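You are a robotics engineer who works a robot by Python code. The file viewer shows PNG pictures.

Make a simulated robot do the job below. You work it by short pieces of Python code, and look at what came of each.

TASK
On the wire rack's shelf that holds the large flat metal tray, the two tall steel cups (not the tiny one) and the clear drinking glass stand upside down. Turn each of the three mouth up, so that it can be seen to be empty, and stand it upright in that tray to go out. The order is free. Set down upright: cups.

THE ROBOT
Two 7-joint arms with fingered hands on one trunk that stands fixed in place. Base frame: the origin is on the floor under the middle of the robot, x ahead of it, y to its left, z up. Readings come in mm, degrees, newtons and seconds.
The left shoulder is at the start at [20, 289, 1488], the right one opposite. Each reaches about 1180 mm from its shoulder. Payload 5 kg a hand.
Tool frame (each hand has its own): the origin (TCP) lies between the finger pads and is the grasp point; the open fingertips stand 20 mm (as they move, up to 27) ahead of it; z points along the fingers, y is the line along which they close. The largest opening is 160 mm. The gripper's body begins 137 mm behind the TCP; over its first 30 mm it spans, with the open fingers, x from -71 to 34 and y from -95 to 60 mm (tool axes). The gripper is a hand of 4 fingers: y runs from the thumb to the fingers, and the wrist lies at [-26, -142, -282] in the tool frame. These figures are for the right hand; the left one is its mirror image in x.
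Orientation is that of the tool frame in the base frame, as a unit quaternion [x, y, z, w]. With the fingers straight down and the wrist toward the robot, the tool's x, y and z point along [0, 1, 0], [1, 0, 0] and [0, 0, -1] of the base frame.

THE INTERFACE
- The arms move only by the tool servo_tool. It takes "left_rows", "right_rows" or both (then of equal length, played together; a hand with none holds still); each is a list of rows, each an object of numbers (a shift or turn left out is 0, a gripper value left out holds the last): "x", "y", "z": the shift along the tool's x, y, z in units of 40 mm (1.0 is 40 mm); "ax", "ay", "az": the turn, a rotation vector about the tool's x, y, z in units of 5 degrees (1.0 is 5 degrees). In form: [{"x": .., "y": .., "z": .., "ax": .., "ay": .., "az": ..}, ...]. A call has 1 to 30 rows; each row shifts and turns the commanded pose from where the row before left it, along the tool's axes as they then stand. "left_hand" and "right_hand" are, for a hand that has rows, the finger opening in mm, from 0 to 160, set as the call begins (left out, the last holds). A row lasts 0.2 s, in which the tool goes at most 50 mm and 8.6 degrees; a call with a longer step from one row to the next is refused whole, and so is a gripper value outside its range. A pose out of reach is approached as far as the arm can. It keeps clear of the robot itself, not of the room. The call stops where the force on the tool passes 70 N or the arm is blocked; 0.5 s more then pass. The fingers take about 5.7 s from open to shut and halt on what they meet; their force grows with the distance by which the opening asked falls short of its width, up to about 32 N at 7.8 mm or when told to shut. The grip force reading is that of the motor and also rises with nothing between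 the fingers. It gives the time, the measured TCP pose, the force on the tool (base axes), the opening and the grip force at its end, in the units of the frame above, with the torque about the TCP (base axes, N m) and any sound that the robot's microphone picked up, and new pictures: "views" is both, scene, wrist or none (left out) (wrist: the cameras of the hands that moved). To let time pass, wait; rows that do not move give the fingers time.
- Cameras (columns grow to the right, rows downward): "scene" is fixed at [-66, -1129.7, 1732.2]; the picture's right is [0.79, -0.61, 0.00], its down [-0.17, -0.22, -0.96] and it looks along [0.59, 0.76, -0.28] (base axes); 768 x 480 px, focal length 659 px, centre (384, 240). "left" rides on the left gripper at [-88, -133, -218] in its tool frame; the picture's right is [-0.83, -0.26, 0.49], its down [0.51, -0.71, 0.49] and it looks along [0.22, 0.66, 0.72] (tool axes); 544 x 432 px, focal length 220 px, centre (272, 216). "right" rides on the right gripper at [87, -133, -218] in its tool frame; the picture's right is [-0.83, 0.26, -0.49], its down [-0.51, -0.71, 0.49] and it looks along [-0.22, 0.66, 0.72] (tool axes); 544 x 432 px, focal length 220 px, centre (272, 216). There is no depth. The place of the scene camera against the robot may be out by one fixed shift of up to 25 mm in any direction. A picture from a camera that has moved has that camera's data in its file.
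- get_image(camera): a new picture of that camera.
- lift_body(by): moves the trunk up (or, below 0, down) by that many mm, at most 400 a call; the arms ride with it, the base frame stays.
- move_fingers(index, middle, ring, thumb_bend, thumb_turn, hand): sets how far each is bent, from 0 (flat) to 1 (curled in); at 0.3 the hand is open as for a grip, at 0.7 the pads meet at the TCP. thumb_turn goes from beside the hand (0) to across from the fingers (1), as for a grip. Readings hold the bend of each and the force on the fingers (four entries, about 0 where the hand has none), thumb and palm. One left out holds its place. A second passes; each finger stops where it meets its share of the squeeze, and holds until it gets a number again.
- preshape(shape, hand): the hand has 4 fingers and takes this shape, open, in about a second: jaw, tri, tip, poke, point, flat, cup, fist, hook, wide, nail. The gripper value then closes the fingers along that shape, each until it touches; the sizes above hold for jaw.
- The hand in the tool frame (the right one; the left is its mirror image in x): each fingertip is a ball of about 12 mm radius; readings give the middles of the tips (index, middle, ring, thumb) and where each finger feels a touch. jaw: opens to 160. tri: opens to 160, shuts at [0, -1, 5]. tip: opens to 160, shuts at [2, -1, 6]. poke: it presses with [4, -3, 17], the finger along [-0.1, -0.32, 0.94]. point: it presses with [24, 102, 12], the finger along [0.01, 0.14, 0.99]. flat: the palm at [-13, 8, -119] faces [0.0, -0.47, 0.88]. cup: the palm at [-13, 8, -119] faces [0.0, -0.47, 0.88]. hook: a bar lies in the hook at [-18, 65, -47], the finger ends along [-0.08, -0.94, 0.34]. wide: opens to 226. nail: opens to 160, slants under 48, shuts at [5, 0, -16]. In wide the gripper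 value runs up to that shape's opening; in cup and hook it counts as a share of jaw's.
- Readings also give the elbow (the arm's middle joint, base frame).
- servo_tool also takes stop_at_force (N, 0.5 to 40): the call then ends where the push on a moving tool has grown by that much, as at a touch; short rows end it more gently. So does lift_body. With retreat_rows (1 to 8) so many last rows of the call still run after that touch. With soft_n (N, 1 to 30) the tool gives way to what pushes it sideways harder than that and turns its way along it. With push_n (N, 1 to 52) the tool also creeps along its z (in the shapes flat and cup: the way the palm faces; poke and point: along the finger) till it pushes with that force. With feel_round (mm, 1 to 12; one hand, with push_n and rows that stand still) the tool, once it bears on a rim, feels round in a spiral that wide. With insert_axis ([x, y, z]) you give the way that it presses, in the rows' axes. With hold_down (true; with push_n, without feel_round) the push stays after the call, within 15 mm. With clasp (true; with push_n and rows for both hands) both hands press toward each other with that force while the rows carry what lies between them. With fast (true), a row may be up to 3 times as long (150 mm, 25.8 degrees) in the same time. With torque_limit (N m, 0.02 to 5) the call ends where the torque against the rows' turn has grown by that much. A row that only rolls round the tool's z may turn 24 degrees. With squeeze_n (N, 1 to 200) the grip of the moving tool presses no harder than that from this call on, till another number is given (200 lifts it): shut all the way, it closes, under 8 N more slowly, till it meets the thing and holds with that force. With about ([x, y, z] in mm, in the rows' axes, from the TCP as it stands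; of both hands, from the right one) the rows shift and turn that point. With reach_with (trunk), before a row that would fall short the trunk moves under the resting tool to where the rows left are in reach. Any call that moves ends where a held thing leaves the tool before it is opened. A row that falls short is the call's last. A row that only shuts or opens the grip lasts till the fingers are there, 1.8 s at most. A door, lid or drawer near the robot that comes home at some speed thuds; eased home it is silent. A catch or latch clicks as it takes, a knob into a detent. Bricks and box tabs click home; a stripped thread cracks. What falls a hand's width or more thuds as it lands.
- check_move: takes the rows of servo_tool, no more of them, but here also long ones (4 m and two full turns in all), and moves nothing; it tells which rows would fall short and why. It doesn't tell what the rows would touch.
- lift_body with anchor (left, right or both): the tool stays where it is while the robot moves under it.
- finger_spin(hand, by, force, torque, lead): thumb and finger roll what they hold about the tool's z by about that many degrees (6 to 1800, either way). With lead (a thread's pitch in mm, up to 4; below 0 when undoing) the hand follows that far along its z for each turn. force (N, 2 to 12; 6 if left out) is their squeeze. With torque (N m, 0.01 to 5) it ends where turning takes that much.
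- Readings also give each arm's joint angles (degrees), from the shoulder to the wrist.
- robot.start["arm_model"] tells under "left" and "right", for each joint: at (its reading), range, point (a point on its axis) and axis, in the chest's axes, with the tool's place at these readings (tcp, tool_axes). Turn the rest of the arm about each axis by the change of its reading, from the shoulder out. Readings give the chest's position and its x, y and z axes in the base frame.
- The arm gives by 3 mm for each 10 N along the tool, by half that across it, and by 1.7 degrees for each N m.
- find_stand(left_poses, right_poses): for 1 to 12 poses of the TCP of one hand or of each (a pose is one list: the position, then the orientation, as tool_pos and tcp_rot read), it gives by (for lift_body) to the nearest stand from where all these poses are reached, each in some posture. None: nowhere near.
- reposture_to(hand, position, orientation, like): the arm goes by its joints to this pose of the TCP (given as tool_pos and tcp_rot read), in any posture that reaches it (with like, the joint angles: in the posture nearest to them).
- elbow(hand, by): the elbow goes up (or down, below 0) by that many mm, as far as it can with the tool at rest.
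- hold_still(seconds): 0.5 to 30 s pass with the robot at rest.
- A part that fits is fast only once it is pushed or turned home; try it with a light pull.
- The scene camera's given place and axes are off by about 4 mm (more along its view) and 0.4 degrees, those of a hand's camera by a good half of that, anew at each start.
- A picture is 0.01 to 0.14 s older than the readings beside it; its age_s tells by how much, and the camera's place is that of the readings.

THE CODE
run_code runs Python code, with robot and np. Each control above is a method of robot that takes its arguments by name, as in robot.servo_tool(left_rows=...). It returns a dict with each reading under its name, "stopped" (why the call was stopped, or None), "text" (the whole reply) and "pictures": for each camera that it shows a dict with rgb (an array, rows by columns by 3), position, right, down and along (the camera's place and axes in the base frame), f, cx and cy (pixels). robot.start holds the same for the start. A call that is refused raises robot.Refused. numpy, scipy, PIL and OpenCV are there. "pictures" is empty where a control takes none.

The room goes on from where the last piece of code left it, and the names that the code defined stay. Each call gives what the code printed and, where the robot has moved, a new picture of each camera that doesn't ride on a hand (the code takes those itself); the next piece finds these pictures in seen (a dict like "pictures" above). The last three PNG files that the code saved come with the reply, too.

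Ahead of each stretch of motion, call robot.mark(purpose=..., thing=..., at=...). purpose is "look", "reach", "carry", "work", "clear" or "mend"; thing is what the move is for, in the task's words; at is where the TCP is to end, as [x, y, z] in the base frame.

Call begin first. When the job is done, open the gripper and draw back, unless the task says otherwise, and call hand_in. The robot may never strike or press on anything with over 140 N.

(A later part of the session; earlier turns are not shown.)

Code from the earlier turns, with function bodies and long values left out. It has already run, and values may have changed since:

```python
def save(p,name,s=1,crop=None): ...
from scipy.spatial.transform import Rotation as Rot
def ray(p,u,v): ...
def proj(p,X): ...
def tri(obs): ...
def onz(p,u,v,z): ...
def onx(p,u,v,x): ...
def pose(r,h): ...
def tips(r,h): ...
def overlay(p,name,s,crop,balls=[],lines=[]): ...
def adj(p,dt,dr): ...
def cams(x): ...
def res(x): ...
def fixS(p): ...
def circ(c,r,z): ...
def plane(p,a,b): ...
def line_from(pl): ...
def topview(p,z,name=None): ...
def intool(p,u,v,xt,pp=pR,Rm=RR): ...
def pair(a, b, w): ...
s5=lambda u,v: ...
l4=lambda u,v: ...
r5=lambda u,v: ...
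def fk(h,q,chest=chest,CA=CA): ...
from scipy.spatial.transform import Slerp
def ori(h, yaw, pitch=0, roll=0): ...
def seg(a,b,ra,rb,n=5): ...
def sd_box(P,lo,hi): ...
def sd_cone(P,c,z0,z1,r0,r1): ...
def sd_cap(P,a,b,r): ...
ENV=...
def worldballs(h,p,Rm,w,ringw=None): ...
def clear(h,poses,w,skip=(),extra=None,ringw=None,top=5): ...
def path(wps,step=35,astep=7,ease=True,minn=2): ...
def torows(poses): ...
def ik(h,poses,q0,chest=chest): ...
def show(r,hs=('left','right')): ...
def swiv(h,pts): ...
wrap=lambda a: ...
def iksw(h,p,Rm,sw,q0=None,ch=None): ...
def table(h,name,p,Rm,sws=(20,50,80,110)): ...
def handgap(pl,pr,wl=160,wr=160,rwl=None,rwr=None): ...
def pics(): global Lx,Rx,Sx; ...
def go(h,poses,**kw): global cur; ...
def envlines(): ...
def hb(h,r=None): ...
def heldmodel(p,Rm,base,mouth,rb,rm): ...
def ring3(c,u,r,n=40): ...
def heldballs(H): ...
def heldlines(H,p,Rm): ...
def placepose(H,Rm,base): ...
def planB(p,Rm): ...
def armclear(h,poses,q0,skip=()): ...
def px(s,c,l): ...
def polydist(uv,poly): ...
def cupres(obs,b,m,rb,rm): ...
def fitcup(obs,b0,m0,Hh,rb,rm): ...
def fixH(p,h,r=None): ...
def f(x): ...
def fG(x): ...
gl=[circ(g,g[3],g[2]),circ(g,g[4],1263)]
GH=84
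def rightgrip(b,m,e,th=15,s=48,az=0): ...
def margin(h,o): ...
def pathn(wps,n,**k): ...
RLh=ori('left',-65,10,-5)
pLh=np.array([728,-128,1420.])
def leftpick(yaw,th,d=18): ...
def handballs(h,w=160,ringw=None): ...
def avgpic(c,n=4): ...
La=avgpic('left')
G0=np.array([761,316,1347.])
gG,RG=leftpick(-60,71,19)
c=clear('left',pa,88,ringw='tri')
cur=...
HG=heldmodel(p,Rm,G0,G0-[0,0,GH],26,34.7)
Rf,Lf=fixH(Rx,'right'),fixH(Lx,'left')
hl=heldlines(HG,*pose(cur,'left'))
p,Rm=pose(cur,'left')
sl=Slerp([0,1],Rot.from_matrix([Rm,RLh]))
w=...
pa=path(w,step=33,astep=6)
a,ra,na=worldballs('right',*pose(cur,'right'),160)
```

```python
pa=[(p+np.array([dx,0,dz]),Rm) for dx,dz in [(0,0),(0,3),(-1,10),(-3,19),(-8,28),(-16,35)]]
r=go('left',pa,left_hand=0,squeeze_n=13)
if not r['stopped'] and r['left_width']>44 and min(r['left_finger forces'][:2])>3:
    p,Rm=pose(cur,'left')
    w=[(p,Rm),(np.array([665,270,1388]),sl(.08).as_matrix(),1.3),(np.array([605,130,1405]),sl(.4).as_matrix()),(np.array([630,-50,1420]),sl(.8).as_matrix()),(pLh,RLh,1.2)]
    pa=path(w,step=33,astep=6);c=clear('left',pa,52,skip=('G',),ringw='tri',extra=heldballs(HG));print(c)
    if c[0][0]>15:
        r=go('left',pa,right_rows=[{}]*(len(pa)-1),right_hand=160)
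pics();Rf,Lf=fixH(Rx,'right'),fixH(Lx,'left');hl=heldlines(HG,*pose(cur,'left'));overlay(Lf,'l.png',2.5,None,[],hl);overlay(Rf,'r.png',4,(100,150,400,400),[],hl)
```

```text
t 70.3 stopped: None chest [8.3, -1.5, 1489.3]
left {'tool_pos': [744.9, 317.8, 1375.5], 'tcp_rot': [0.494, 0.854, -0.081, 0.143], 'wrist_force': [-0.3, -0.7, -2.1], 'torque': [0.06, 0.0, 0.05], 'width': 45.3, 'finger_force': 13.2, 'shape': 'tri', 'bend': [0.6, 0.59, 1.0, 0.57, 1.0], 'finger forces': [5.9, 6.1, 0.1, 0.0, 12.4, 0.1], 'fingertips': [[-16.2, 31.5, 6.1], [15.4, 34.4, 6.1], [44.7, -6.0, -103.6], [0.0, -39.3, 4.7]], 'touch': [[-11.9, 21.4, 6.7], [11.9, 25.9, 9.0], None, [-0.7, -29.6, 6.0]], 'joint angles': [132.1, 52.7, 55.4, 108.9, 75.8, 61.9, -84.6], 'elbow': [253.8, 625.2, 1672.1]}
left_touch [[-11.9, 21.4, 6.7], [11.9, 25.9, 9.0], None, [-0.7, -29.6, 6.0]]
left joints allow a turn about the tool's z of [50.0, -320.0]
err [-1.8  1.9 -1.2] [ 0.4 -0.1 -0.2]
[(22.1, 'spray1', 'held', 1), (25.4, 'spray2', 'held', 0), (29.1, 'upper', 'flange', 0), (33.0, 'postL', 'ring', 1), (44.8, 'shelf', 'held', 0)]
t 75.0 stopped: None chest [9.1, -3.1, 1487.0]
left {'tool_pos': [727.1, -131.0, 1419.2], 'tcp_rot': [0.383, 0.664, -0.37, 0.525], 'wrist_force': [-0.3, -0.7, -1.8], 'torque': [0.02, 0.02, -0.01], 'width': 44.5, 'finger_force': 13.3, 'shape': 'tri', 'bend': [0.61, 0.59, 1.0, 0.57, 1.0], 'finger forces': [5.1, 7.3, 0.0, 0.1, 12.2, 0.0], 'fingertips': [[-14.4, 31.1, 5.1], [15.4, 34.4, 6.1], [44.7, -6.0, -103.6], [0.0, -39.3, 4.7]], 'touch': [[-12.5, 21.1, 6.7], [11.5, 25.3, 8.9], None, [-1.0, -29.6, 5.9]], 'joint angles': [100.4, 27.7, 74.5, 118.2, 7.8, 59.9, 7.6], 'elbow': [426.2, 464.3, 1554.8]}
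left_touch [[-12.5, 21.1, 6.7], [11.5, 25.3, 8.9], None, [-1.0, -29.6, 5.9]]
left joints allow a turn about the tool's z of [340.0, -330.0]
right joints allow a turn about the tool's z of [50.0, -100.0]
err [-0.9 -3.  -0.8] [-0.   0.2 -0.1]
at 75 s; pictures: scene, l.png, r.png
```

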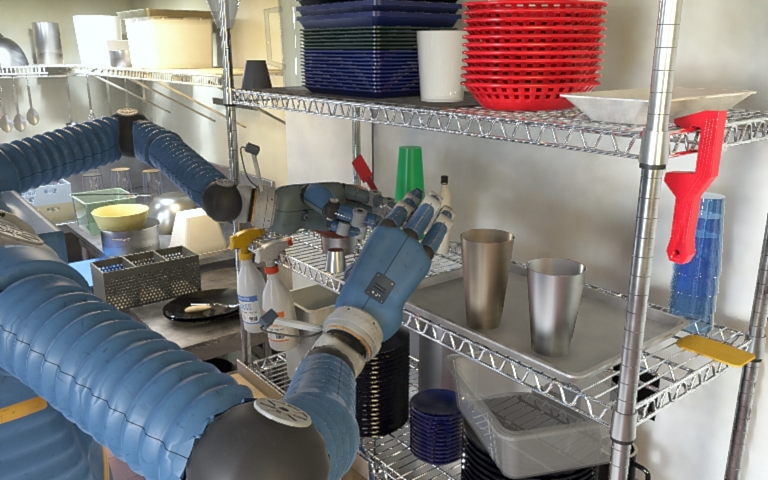

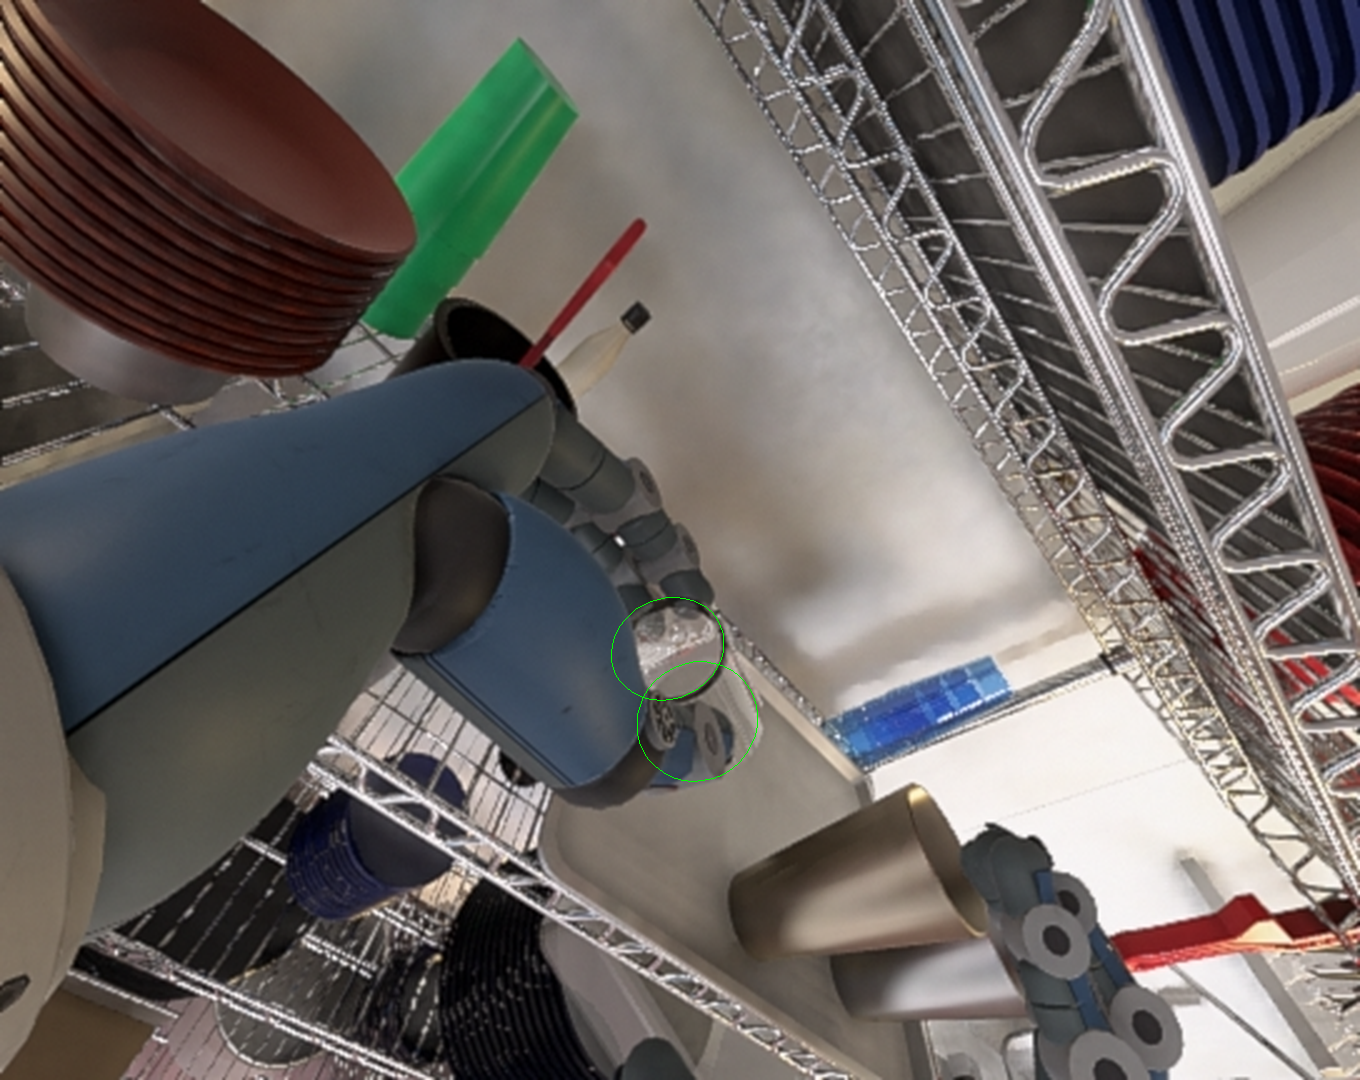

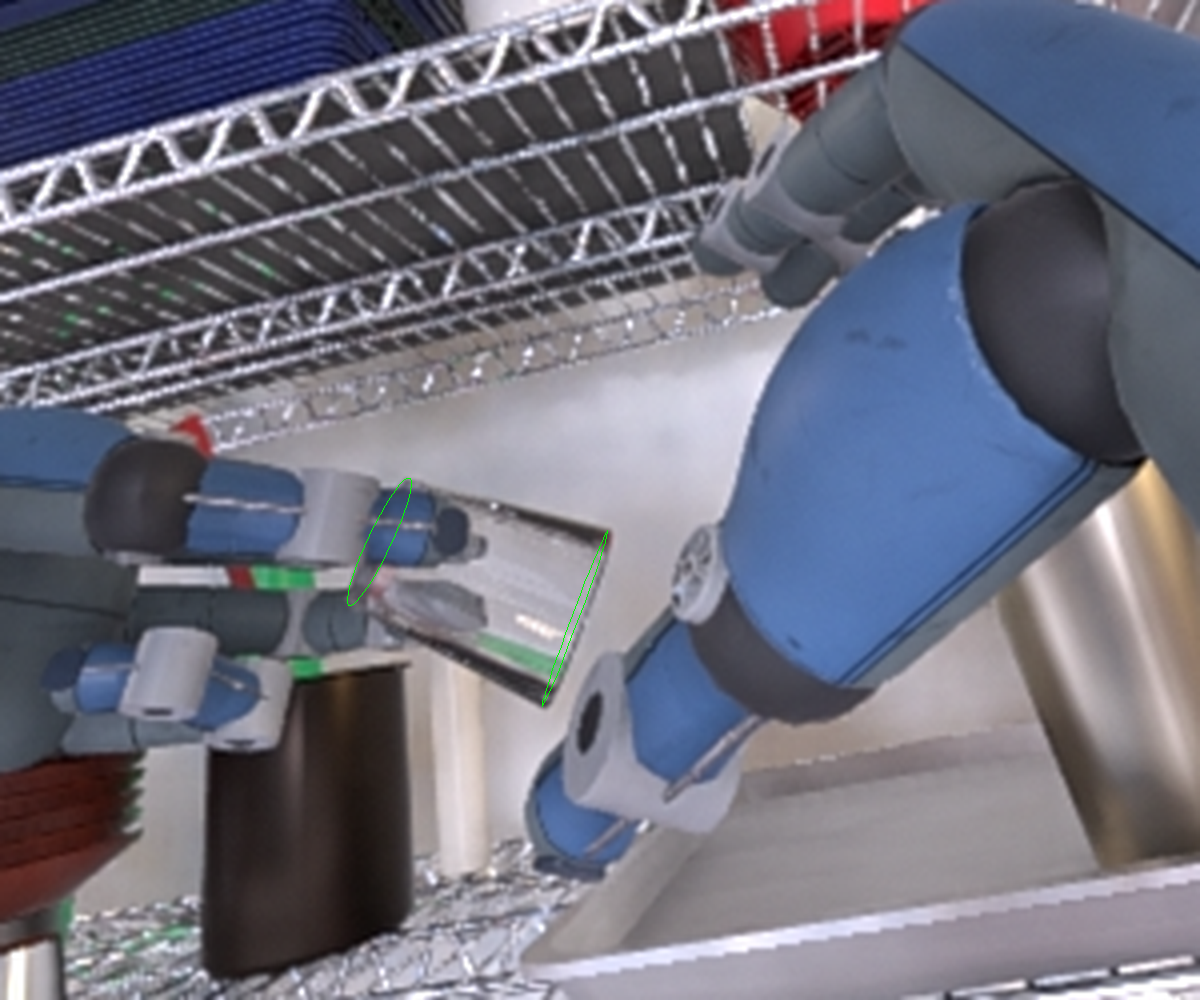

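```python
del ENV['G']
pl=pose(cur,'left');b=pl[0]+pl[1]@HG['b'];m=pl[0]+pl[1]@HG['m']
pH,RH=rightgrip(b,m,pl[1][:,1],th=12,s=52,az=-6);pH=pH+RH[:,1]*2.5
HR=heldmodel(pH,RH,b,m,26,34.7)
plG,RPG=placepose(HR,ori('right',14,12,180),(762,-255,1273));print(plG,clear('right',[(plG,RPG)],92,ringw='tri'))
robot.mark(purpose='reach',thing='clear drinking glass',at=pH.tolist())
r=robot.preshape(shape='tri',hand='right');cur=r;show(r,('right',))
pa=path([pose(cur,'right'),(pH-RH[:,2]*55,RH),(pH,RH,1.6)],step=13)
c=clear('right',pa,120,ringw='tri');hg=min(handgap(pl,x,50,92,'tri','tri') for x in pa);print(len(pa),c,hg,handgap(pl,pa[-1],50,60,'tri','tri'))
gp=pl[0]+heldballs(HG)[:,:3]@pl[1].T
gg=min((np.linalg.norm(gp[:,None]-worldballs('right',*x,92,'tri')[0][None],axis=2)-worldballs('right',*x,92,'tri')[1]).min() for x in pa);print(gg)
t=robot.check_move(right_rows=torows(pa))['text'];print(t[:150])
if c[0][0]>15 and hg[0]>12 and gg>8 and t.startswith('every'):
    r=go('right',pa,right_hand=92);show(r,('left',))
    pics();Rf,Lf=fixH(Rx,'right'),fixH(Lx,'left');hl=heldlines(HG,*pose(cur,'left'));tb=[(t,12) for t in tips(cur,'right')]
    overlay(Lf,'l.png',6,(180,180,380,360),tb,hl);overlay(Rf,'r.png',6,(170,180,370,360),[(t,12) for t in tips(cur,'left')],hl)
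```

```text
[ 756.6 -253.8 1326. ] [(8.6, 'rimL', 'idx', 0), (12.1, 'rimF', 'idx', 0), (17.7, 'B', 'thumb', 0), (25.5, 'floor', 'idx', 0), (35.5, 'shelf', 'idx', 0)]
t 75.9 stopped: None chest [9.5, -3.4, 1487.0]
right {'tool_pos': [644.9, -265.1, 1416.4], 'tcp_rot': [0.465, 0.565, 0.675, 0.094], 'wrist_force': [0.8, -0.3, -0.2], 'torque': [0.04, 0.02, -0.02], 'width': 158.7, 'finger_force': 0.0, 'shape': 'tri', 'bend': [0.3, 0.3, 0.92, 0.3, 0.97], 'finger forces': [0.0, 0.0, 0.0, 0.1, 0.0, 0.0], 'fingertips': [[16.5, 92.0, 5.0], [-14.8, 92.0, 6.3], [-44.6, -12.2, -78.8], [-0.4, -92.6, 3.1]], 'joint angles': [61.4, 78.3, 92.2, 129.6, -75.1, 53.3, -4.3], 'elbow': [130.2, -718.4, 1431.4]}
left_touch [[-12.4, 21.4, 7.2], [11.3, 25.3, 9.4], None, [-0.8, -29.8, 6.6]]
16 [(42.7, 'rimL', 'thumb', 9), (42.9, 'rimF', 'thumb', 9), (49.2, 'B', 'ring', 2), (62.9, 'floor', 'thumb', 10), (64.8, 'shelf', 'thumb', 15)] (33.5, 'idx', 'idx') (24.1, 'idx', 'idx')
11.628383984836319
every row is in reach
right fingertips at the last pose, as now bent (base frame): [[766.0, -182.0, 1490.0], [782.0, -203.0, 1474.0], [692.0, -241.0, 
t 79.3 stopped: None chest [10.6, -2.6, 1489.3]
right {'tool_pos': [735.8, -164.8, 1403.9], 'tcp_rot': [0.479, 0.555, 0.67, 0.118], 'wrist_force': [0.2, 0.9, -0.8], 'torque': [0.0, -0.01, -0.02], 'width': 92.3, 'finger_force': 0.1, 'shape': 'tri', 'bend': [0.47, 0.47, 0.95, 0.47, 1.0], 'finger forces': [0.1, 0.0, 0.0, 0.0, 0.0, 0.0], 'fingertips': [[15.5, 57.8, 5.9], [-15.4, 58.4, 5.7], [-44.5, -10.7, -87.1], [-0.2, -59.7, 5.1]], 'joint angles': [62.5, 58.6, 94.7, 120.2, -64.0, 55.9, -21.0], 'elbow': [252.0, -655.0, 1370.9]}
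left_touch [[-13.6, 20.3, 6.6], [11.3, 25.0, 9.7], None, [-0.5, -29.0, 7.2]]
right joints allow a turn about the tool's z of [280.0, -270.0]
err [ 0.6 -0.1  0.4] [-0.2 -0.2  0.1]
t 79.3 stopped: None chest [10.6, -2.6, 1489.3]
left {'tool_pos': [728.7, -130.6, 1419.1], 'tcp_rot': [0.384, 0.663, -0.368, 0.526], 'wrist_force': [-0.7, 0.7, -1.5], 'torque': [0.02, 0.03, 0.0], 'width': 43.7, 'finger_force': 12.5, 'shape': 'tri', 'bend': [0.61, 0.59, 1.0, 0.58, 1.0], 'finger forces': [5.4, 7.1, 0.0, 0.0, 12.7, 0.0], 'fingertips': [[-14.4, 31.1, 5.1], [15.4, 34.4, 6.1], [44.7, -6.0, -103.6], [0.0, -39.3, 4.7]], 'touch': [[-13.6, 20.3, 6.6], [11.3, 25.0, 9.7], None, [-0.5, -29.0, 7.2]], 'joint angles': [100.4, 27.5, 74.5, 118.2, 7.8, 60.2, 7.5], 'elbow': [427.8, 465.4, 1555.6]}
left_touch [[-13.6, 20.3, 6.6], [11.3, 25.0, 9.7], None, [-0.5, -29.0, 7.2]]
right joints allow a turn about the tool's z of [280.0, -270.0]
at 79 s; pictures: scene, l.png, r.png
```

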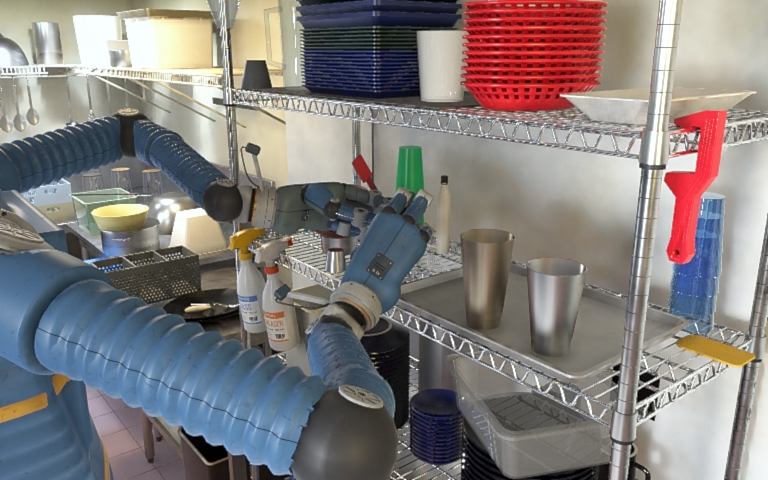

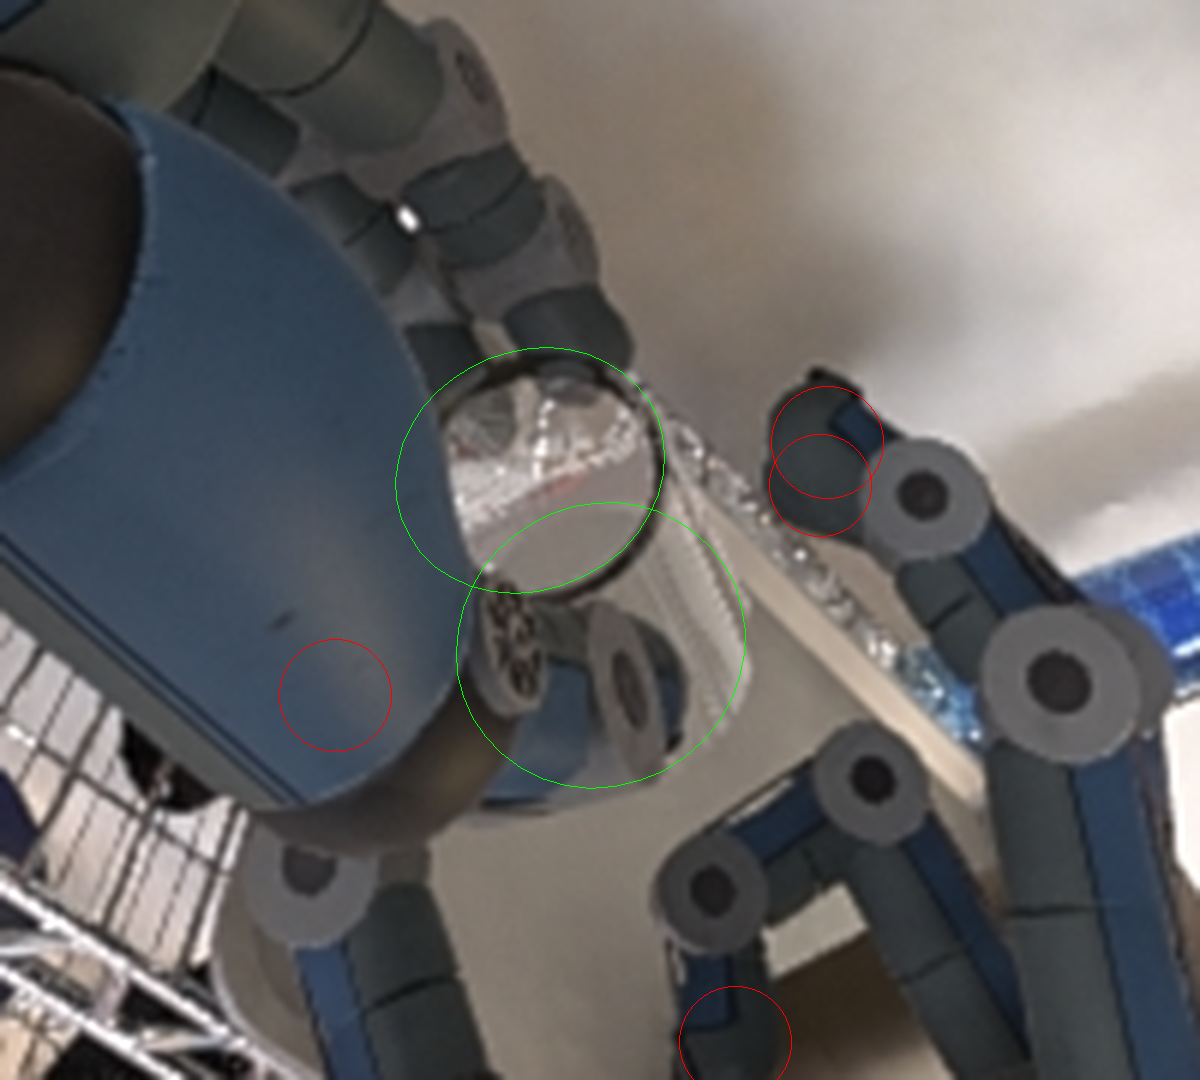

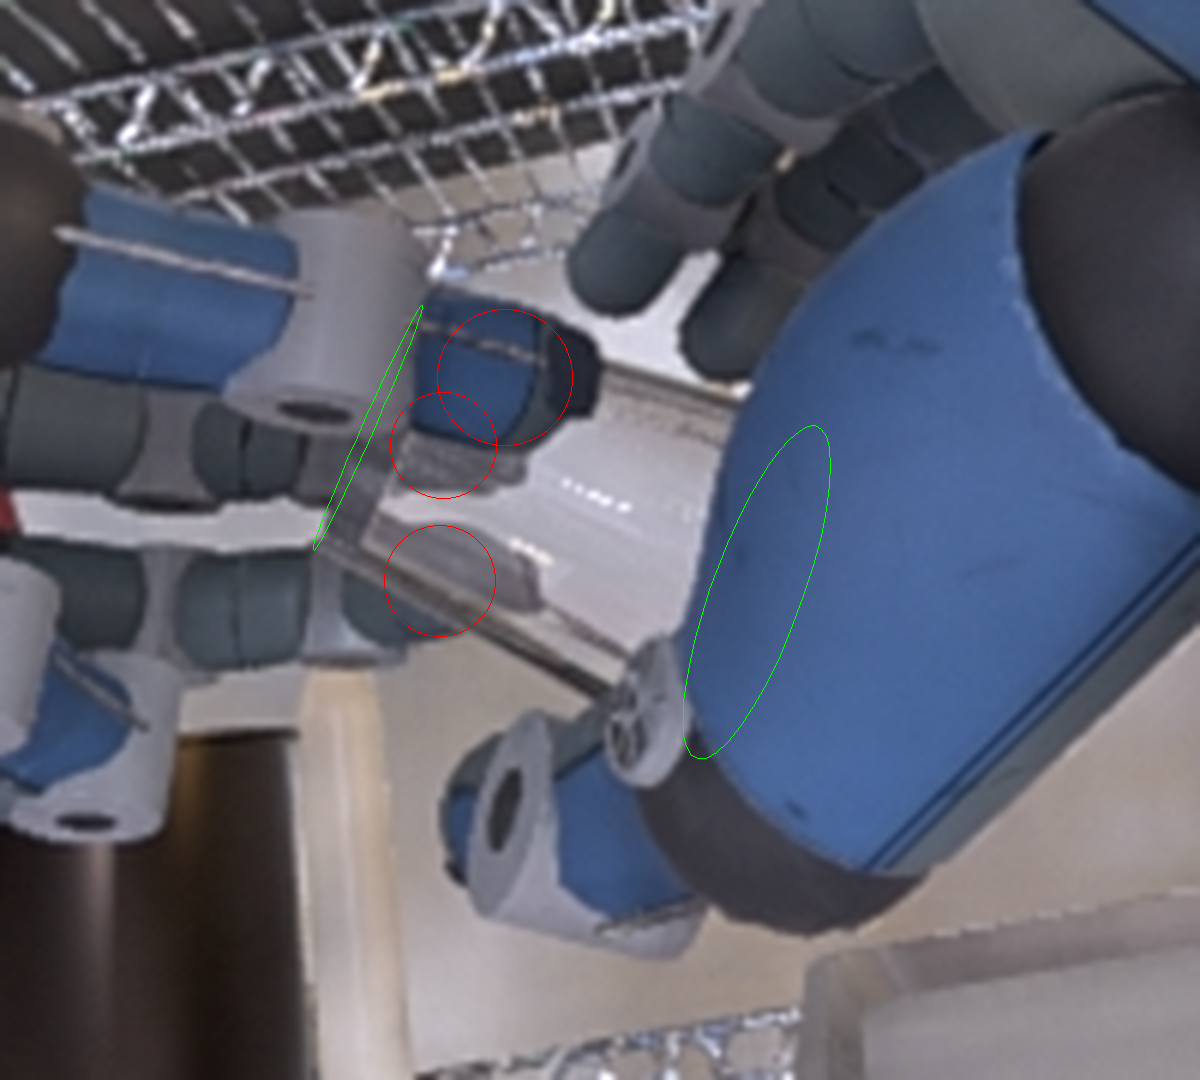

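```python
r=robot.servo_tool(right_rows=[{}]*3,right_hand=0,squeeze_n=12);cur=r;show(r)
pics();Rf,Lf=fixH(Rx,'right'),fixH(Lx,'left');hl=heldlines(HG,*pose(cur,'left'));tb=[(t,12) for t in tips(cur,'right')]
overlay(Lf,'l.png',5,(180,180,380,360),tb,hl);overlay(Rf,'r.png',5,(170,180,370,360),[],hl)
pl=pose(cur,'left');HR=heldmodel(*pose(cur,'right'),pl[0]+pl[1]@HG['b'],pl[0]+pl[1]@HG['m'],26,34.7);print(HR)
```

```text
t 82.8 stopped: None chest [10.5, -2.6, 1489.3]
left {'tool_pos': [728.8, -130.0, 1419.0], 'tcp_rot': [0.382, 0.664, -0.369, 0.526], 'wrist_force': [-0.6, 1.3, -2.2], 'mean force': [-0.04, 0.14, -2.02], 'torque': [0.02, 0.06, 0.02], 'width': 43.7, 'finger_force': 13.0, 'shape': 'tri', 'bend': [0.61, 0.59, 1.0, 0.58, 1.0], 'finger forces': [5.7, 7.9, 0.0, 0.0, 12.6, 0.0], 'fingertips': [[-14.4, 31.1, 5.1], [15.4, 34.4, 6.1], [44.7, -6.0, -103.6], [-0.6, -41.2, 4.8]], 'touch': [[-11.8, 20.7, 7.6], [11.2, 25.2, 8.5], None, [-1.8, -30.0, 6.0]], 'joint angles': [100.4, 27.5, 74.5, 118.2, 8.0, 60.2, 7.5], 'elbow': [427.8, 465.4, 1555.6]}
right {'tool_pos': [735.7, -164.6, 1403.9], 'tcp_rot': [0.481, 0.553, 0.67, 0.12], 'wrist_force': [0.5, -0.8, 0.5], 'mean force': [0.05, -0.23, 0.12], 'torque': [0.02, -0.08, -0.04], 'width': 54.9, 'finger_force': 12.4, 'shape': 'tri', 'bend': [0.58, 0.56, 1.0, 0.56, 1.0], 'finger forces': [4.9, 6.3, 0.0, 0.1, 10.8, 0.0], 'fingertips': [[15.4, 36.3, 7.4], [-15.4, 41.4, 6.5], [-45.7, -7.4, -102.3], [0.5, -43.9, 4.8]], 'touch': [[14.2, 27.2, 8.1], [-16.2, 31.1, 6.4], None, [-0.2, -32.8, 0.7]], 'joint angles': [62.5, 58.5, 94.7, 120.3, -63.9, 56.2, -21.2], 'elbow': [255.0, -652.4, 1371.8]}
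left_mean force [-0.04, 0.14, -2.02]
left_touch [[-11.8, 20.7, 7.6], [11.2, 25.2, 8.5], None, [-1.8, -30.0, 6.0]]
right_mean force [0.05, -0.23, 0.12]
right_touch [[14.2, 27.2, 8.1], [-16.2, 31.1, 6.4], None, [-0.2, -32.8, 0.7]]
right joints allow a turn about the tool's z of [280.0, -270.0]
{'b': array([50.6, -2.8, 17.1]), 'm': array([-31.7,  -2.9,   0.2]), 'rb': 26, 'rm': 34.7}
at 83 s; pictures: scene, l.png, r.png
```

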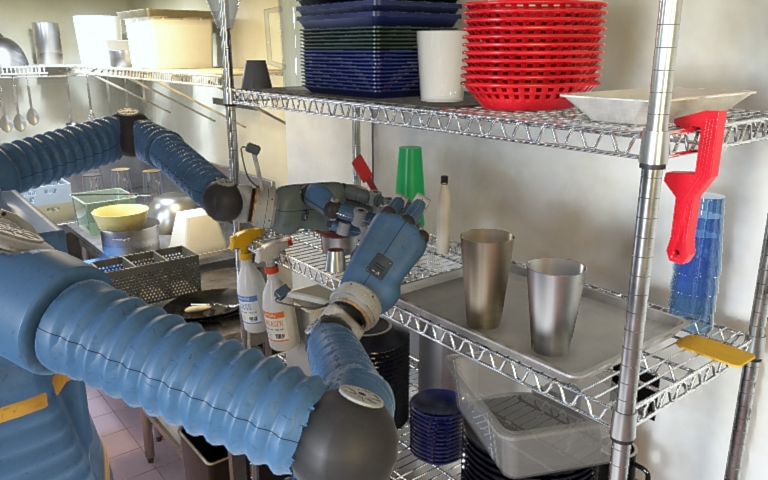

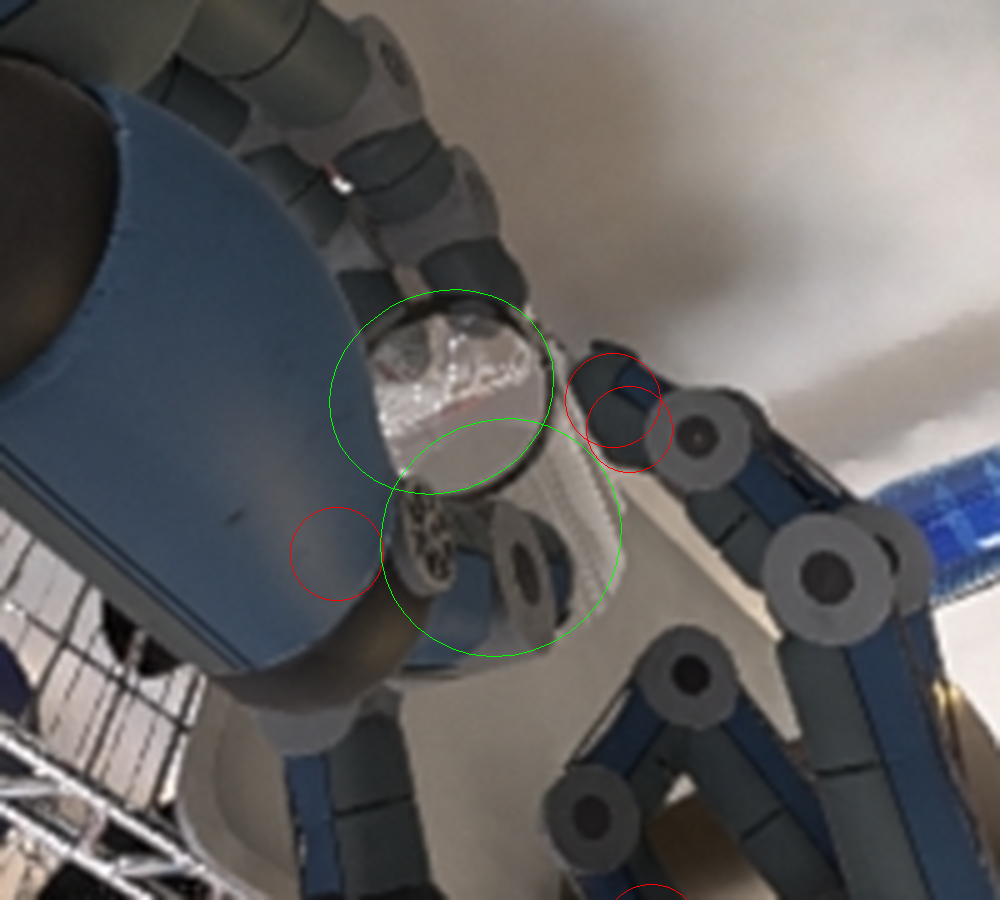

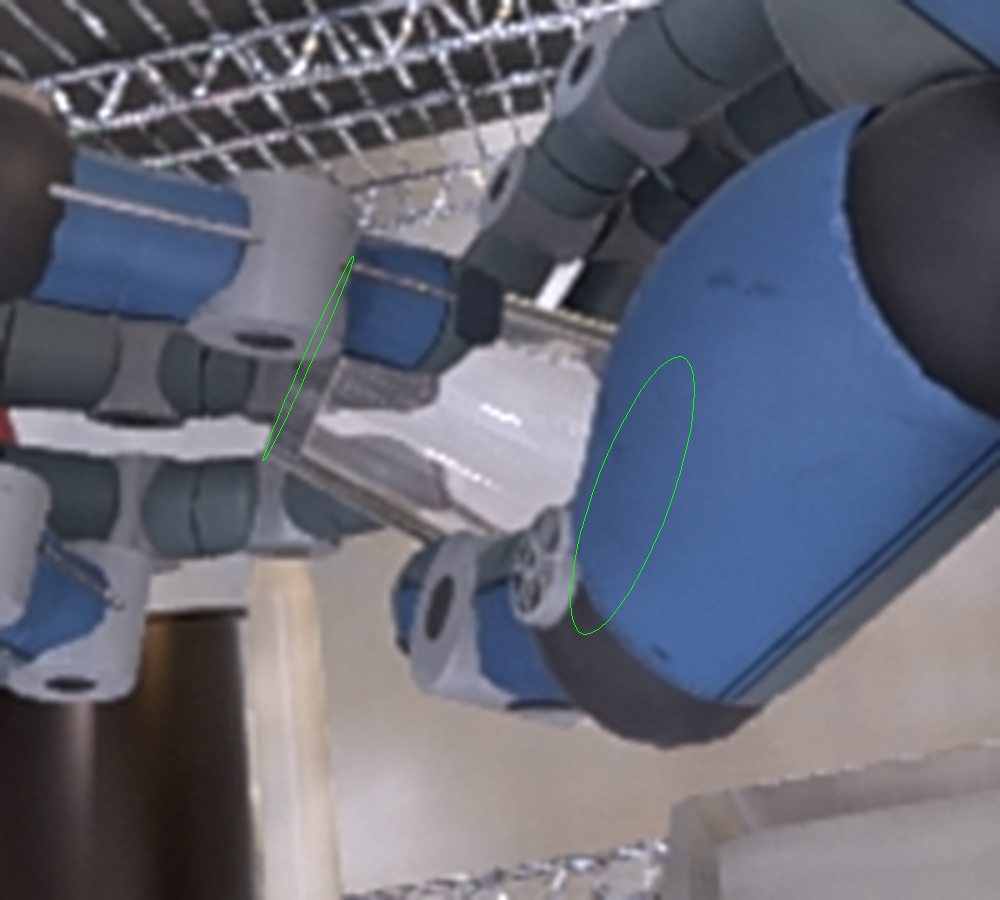

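```python
restL=(np.array([585,-20,1455.]),ori('left',-55,22,0))
robot.mark(purpose='clear',thing='clear drinking glass',at=restL[0].tolist())
r=robot.servo_tool(left_rows=[{}],left_hand=82);cur=r;show(r)
pl=pose(cur,'left');pr=pose(cur,'right');u=pl[1]@(HG['m']-HG['b'])/GH
plG,RPG=placepose(HR,ori('right',12,12,180),(762,-256,1273))
wL=[pl,(pl[0]-u*52,pl[1],2.5),restL]
paL=path(wL,step=25)
wR=[pr,(np.array([745,-215,1398.]),ori('right',24,6,125)),(plG+[0,3,40],RPG)]
paR=[pr]*4+path(wR,step=25,astep=6)
paL=paL+[paL[-1]]*(len(paR)-len(paL))
cL=clear('left',paL,82,ringw='tri');cR=clear('right',paR,60,ringw='tri',extra=heldballs(HR));hg=min(handgap(a,b,82,60,'tri','tri') for a,b in zip(paL,paR))
gg=[]
for a,b in zip(paL,paR):
    W,rr,_=worldballs('left',*a,82,'tri');gg.append((np.linalg.norm((b[0]+heldballs(HR)[:,:3]@b[1].T)[:,None]-W[None],axis=2)-rr).min())
print(len(paR),cL,cR,hg,np.array(gg))
t=robot.check_move(left_rows=torows(paL),right_rows=torows(paR))['text'];print(t[:200])
ok=not r['stopped'] and r['right_width']>50 and min(r['right_finger forces'][:2])>3
if ok and cL[0][0]>15 and cR[0][0]>15 and hg[0]>12 and min(gg)>5 and t.startswith('every'):
    robot.mark(purpose='carry',thing='clear drinking glass',at=plG.tolist())
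    r=robot.servo_tool(left_rows=torows(paL),right_rows=torows(paR));cur=r;show(r)
pics();Rf,Lf=fixH(Rx,'right'),fixH(Lx,'left');hl=heldlines(HR,*pose(cur,'right'))
overlay(Lf,'l.png',2.5,None,[],hl);overlay(Rf,'r.png',6,(170,180,370,360),[],hl);overlay(Sx,'s.png',7,(340,190,520,340),[],hl)
```

```text
t 85.1 stopped: None chest [10.5, -2.6, 1489.3]
left {'tool_pos': [727.4, -130.0, 1419.3], 'tcp_rot': [0.383, 0.664, -0.369, 0.526], 'wrist_force': [0.6, -0.1, 0.1], 'mean force': [0.06, 0.36, -0.45], 'torque': [0.02, 0.01, 0.01], 'width': 81.7, 'finger_force': 0.0, 'shape': 'tri', 'bend': [0.5, 0.5, 0.95, 0.49, 1.0], 'finger forces': [0.1, 0.1, 0.0, 0.1, 0.0, 0.0], 'fingertips': [[-15.2, 51.6, 6.9], [15.0, 53.2, 6.3], [45.5, -11.6, -87.4], [0.1, -55.1, 5.0]], 'joint angles': [100.4, 27.6, 74.5, 118.4, 7.8, 60.3, 7.6], 'elbow': [426.1, 468.4, 1554.7]}
right {'tool_pos': [735.6, -164.6, 1403.7], 'tcp_rot': [0.48, 0.555, 0.669, 0.119], 'wrist_force': [-0.4, -0.4, -0.2], 'mean force': [0.01, -0.27, 0.17], 'torque': [-0.03, 0.01, 0.01], 'width': 54.7, 'finger_force': 11.5, 'shape': 'tri', 'bend': [0.58, 0.56, 1.0, 0.56, 1.0], 'finger forces': [4.3, 6.0, 0.0, 0.0, 11.6, 0.0], 'fingertips': [[15.4, 36.3, 7.4], [-15.4, 41.4, 6.5], [-45.7, -7.4, -102.3], [0.5, -43.9, 4.8]], 'touch': [[14.9, 27.1, 8.6], [-16.1, 30.7, 5.6], None, [0.2, -32.8, 2.1]], 'joint angles': [62.6, 58.5, 94.6, 120.3, -63.9, 56.0, -21.2], 'elbow': [256.7, -655.0, 1369.6]}
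left_mean force [0.06, 0.36, -0.45]
right_mean force [0.01, -0.27, 0.17]
right_touch [[14.9, 27.1, 8.6], [-16.1, 30.7, 5.6], None, [0.2, -32.8, 2.1]]
left joints allow a turn about the tool's z of [340.0, -330.0]
27 [(38.4, 'spat', 'back', 5), (42.0, 'pot', 'back', 1), (69.0, 'tiny', 'ring', 0), (75.7, 'bowls', 'back', 7), (96.7, 'shelf', 'ring', 0)] [(27.8, 'B', 'thumb', 26), (37.8, 'rimF', 'held', 26), (41.0, 'floor', 'held', 26), (41.5, 'rimL', 'held', 24), (51.0, 'shelf', 'held', 26)] (29.4, 'thumb', 'thumb') [ 12.8  12.2  13.4  13.1  17.1  23.7  35.5  51.9  73.4  95.8 120.8 150.1 167.2 172.8 178.8 185.5 192.7 200.5 209.  217.8 227.1 235.1 239.3 240.9 242.7 245.
 246.2]
every row is in reach
left fingertips at the last pose, as now bent (base frame): [[636.0, -1.0, 1467.0], [630.0, 10.0, 1439.0], [521.0, 53.0, 1446.0], [544.0, -56.0, 1454.0]]
right fingertips at the 
t 90.8 stopped: None chest [11.4, -2.7, 1487.5]
left {'tool_pos': [586.5, -21.6, 1455.2], 'tcp_rot': [0.384, 0.734, -0.259, 0.496], 'wrist_force': [0.7, 0.0, -0.5], 'torque': [-0.04, -0.02, 0.01], 'width': 81.9, 'finger_force': 0.0, 'shape': 'tri', 'bend': [0.5, 0.5, 0.95, 0.49, 1.0], 'finger forces': [0.0, 0.0, 0.0, 0.0, 0.1, 0.1], 'fingertips': [[-15.0, 53.3, 6.6], [15.0, 53.2, 6.3], [45.5, -11.6, -87.4], [0.1, -55.1, 5.0]], 'joint angles': [116.0, 34.7, 75.0, 144.0, 29.1, 83.8, 1.9], 'elbow': [372.4, 518.1, 1647.6]}
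right {'tool_pos': [753.7, -250.8, 1365.3], 'tcp_rot': [-0.081, 0.771, 0.067, 0.628], 'wrist_force': [-0.1, 0.1, 0.9], 'torque': [-0.01, 0.01, 0.01], 'width': 55.9, 'finger_force': 11.8, 'shape': 'tri', 'bend': [0.58, 0.56, 1.0, 0.56, 1.0], 'finger forces': [4.9, 6.3, 0.0, 0.0, 11.2, 0.0], 'fingertips': [[15.0, 35.7, 7.1], [-15.4, 41.4, 6.5], [-44.5, -6.3, -103.9], [1.0, -44.4, 4.9]], 'touch': [[13.5, 27.3, 7.9], [-16.5, 31.3, 6.1], None, [0.3, -33.0, 0.5]], 'joint angles': [113.6, 69.5, 57.0, 115.9, -143.5, 7.1, -28.2], 'elbow': [197.3, -698.7, 1546.0]}
right_touch [[13.5, 27.3, 7.9], [-16.5, 31.3, 6.1], None, [0.3, -33.0, 0.5]]
left joints allow a turn about the tool's z of [0.0, -310.0]
right joints allow a turn about the tool's z of [360.0, -130.0]
at 91 s; pictures: scene, l.png, r.png, s.png
```

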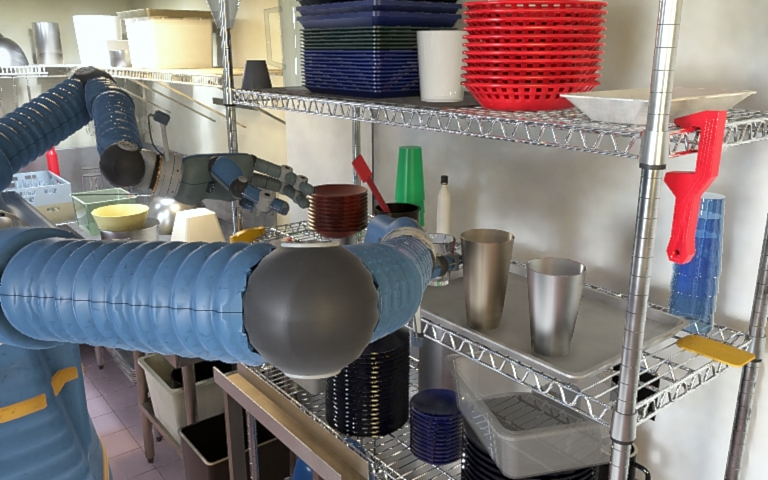

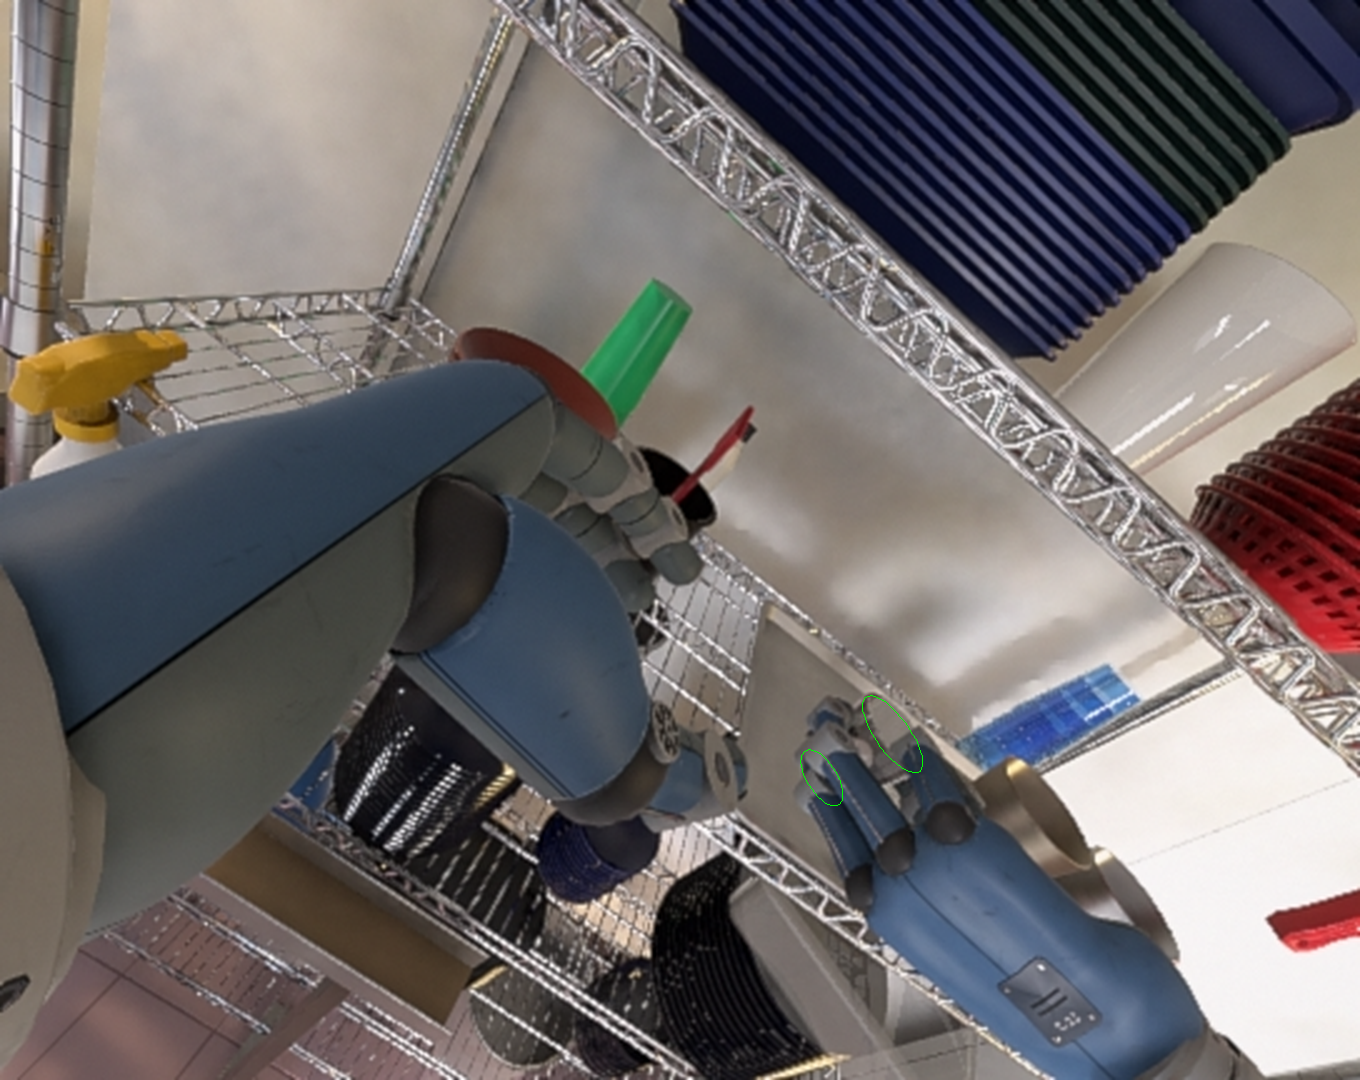

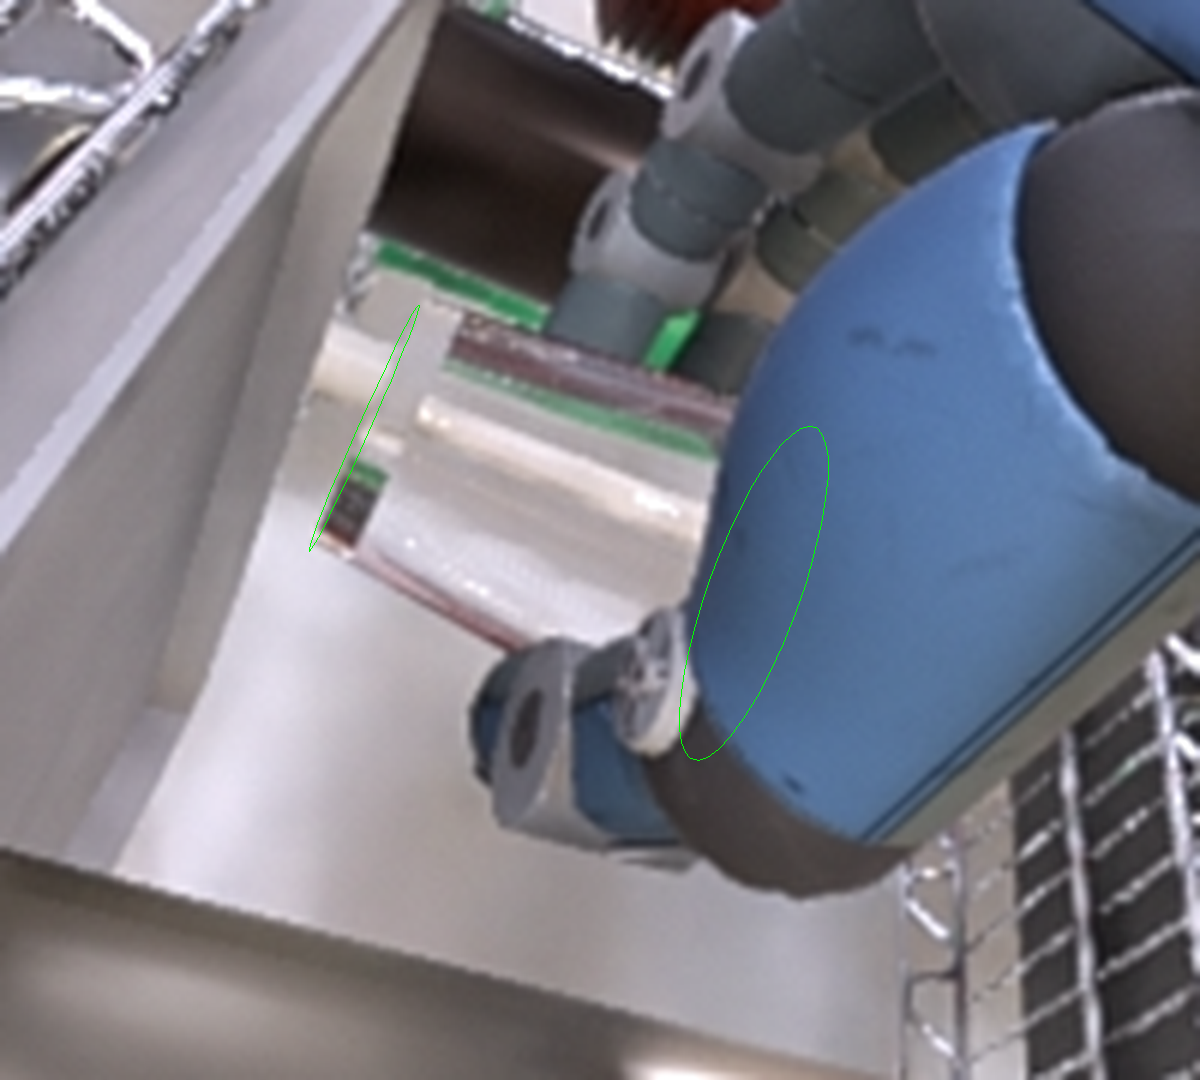

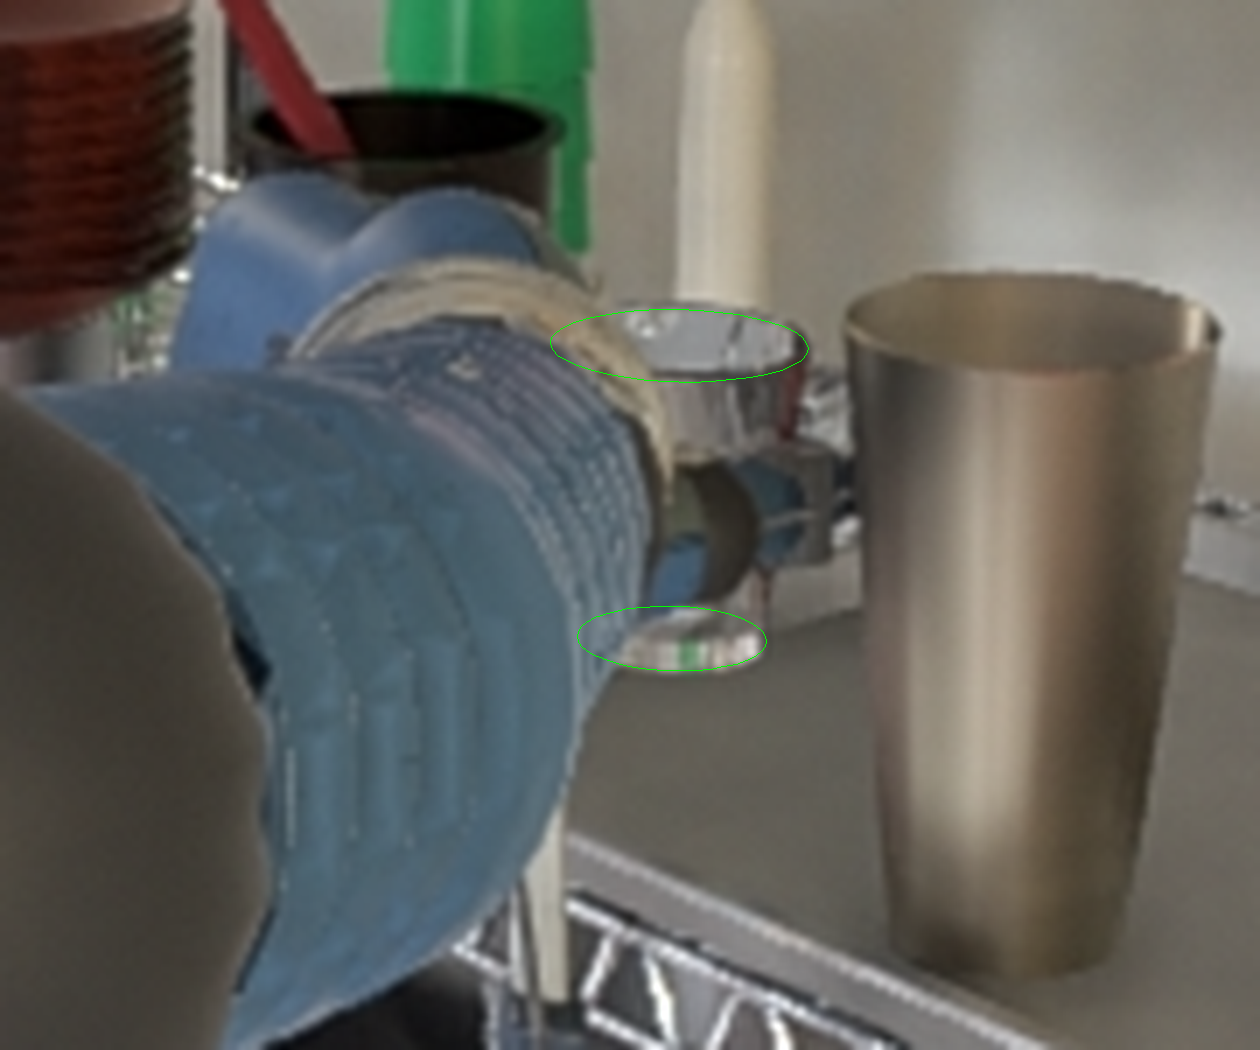

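```python
p,Rm=pose(cur,'right')
pa=[(p,Rm)]+[(plG+[0,0,dz],RPG) for dz in [30,19,11,7,5,3,1,-1,-3,-5,-7]]
r=go('right',pa,stop_at_force=3)
p,Rm=pose(cur,'right');print('base',p+Rm@HR['b'])
pics();Rf,Lf=fixH(Rx,'right'),fixH(Lx,'left');hl=heldlines(HR,p,Rm)
overlay(Lf,'l.png',6,(270,240,470,420),[],hl);overlay(Rf,'r.png',5,(170,160,370,360),[],hl);overlay(Sx,'s.png',7,(340,190,520,340),[],hl)
```

```text
t 94.0 stopped: stopped in row 11 (right hand): the force on the tool changed by as much as was asked; the commanded pose now lies on the row's line, as far along as the tool got chest [9.0, -1.7, 1489.9]
right {'tool_pos': [757.0, -255.9, 1326.7], 'tcp_rot': [-0.079, 0.77, 0.064, 0.63], 'wrist_force': [-0.3, 0.5, 0.1], 'torque': [0.01, -0.01, 0.02], 'width': 55.9, 'finger_force': 12.3, 'shape': 'tri', 'bend': [0.58, 0.56, 1.0, 0.56, 1.0], 'finger forces': [4.5, 7.0, 0.1, 0.0, 11.4, 0.0], 'fingertips': [[15.0, 35.7, 7.1], [-15.4, 41.4, 6.5], [-44.5, -6.3, -103.9], [1.0, -43.6, 5.4]], 'touch': [[14.5, 26.9, 8.2], [-15.7, 31.2, 6.1], None, [-1.4, -33.2, 1.4]], 'joint angles': [103.9, 70.2, 63.0, 115.0, -135.8, 7.6, -40.4], 'elbow': [197.8, -700.4, 1516.1]}
right_touch [[14.5, 26.9, 8.2], [-15.7, 31.2, 6.1], None, [-1.4, -33.2, 1.4]]
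right joints allow a turn about the tool's z of [360.0, -260.0]
stopped in row 11 (right hand) the force on the tool changed by as much as was asked; the commanded pose now lies on the row's line, as far along as the tool got
err [ 2.  -1.3  7.7] [ 0.1 -0.2 -0.3]
base [ 764.2 -257.3 1273.7]
at 94 s; pictures: scene, l.png, r.png, s.png
```

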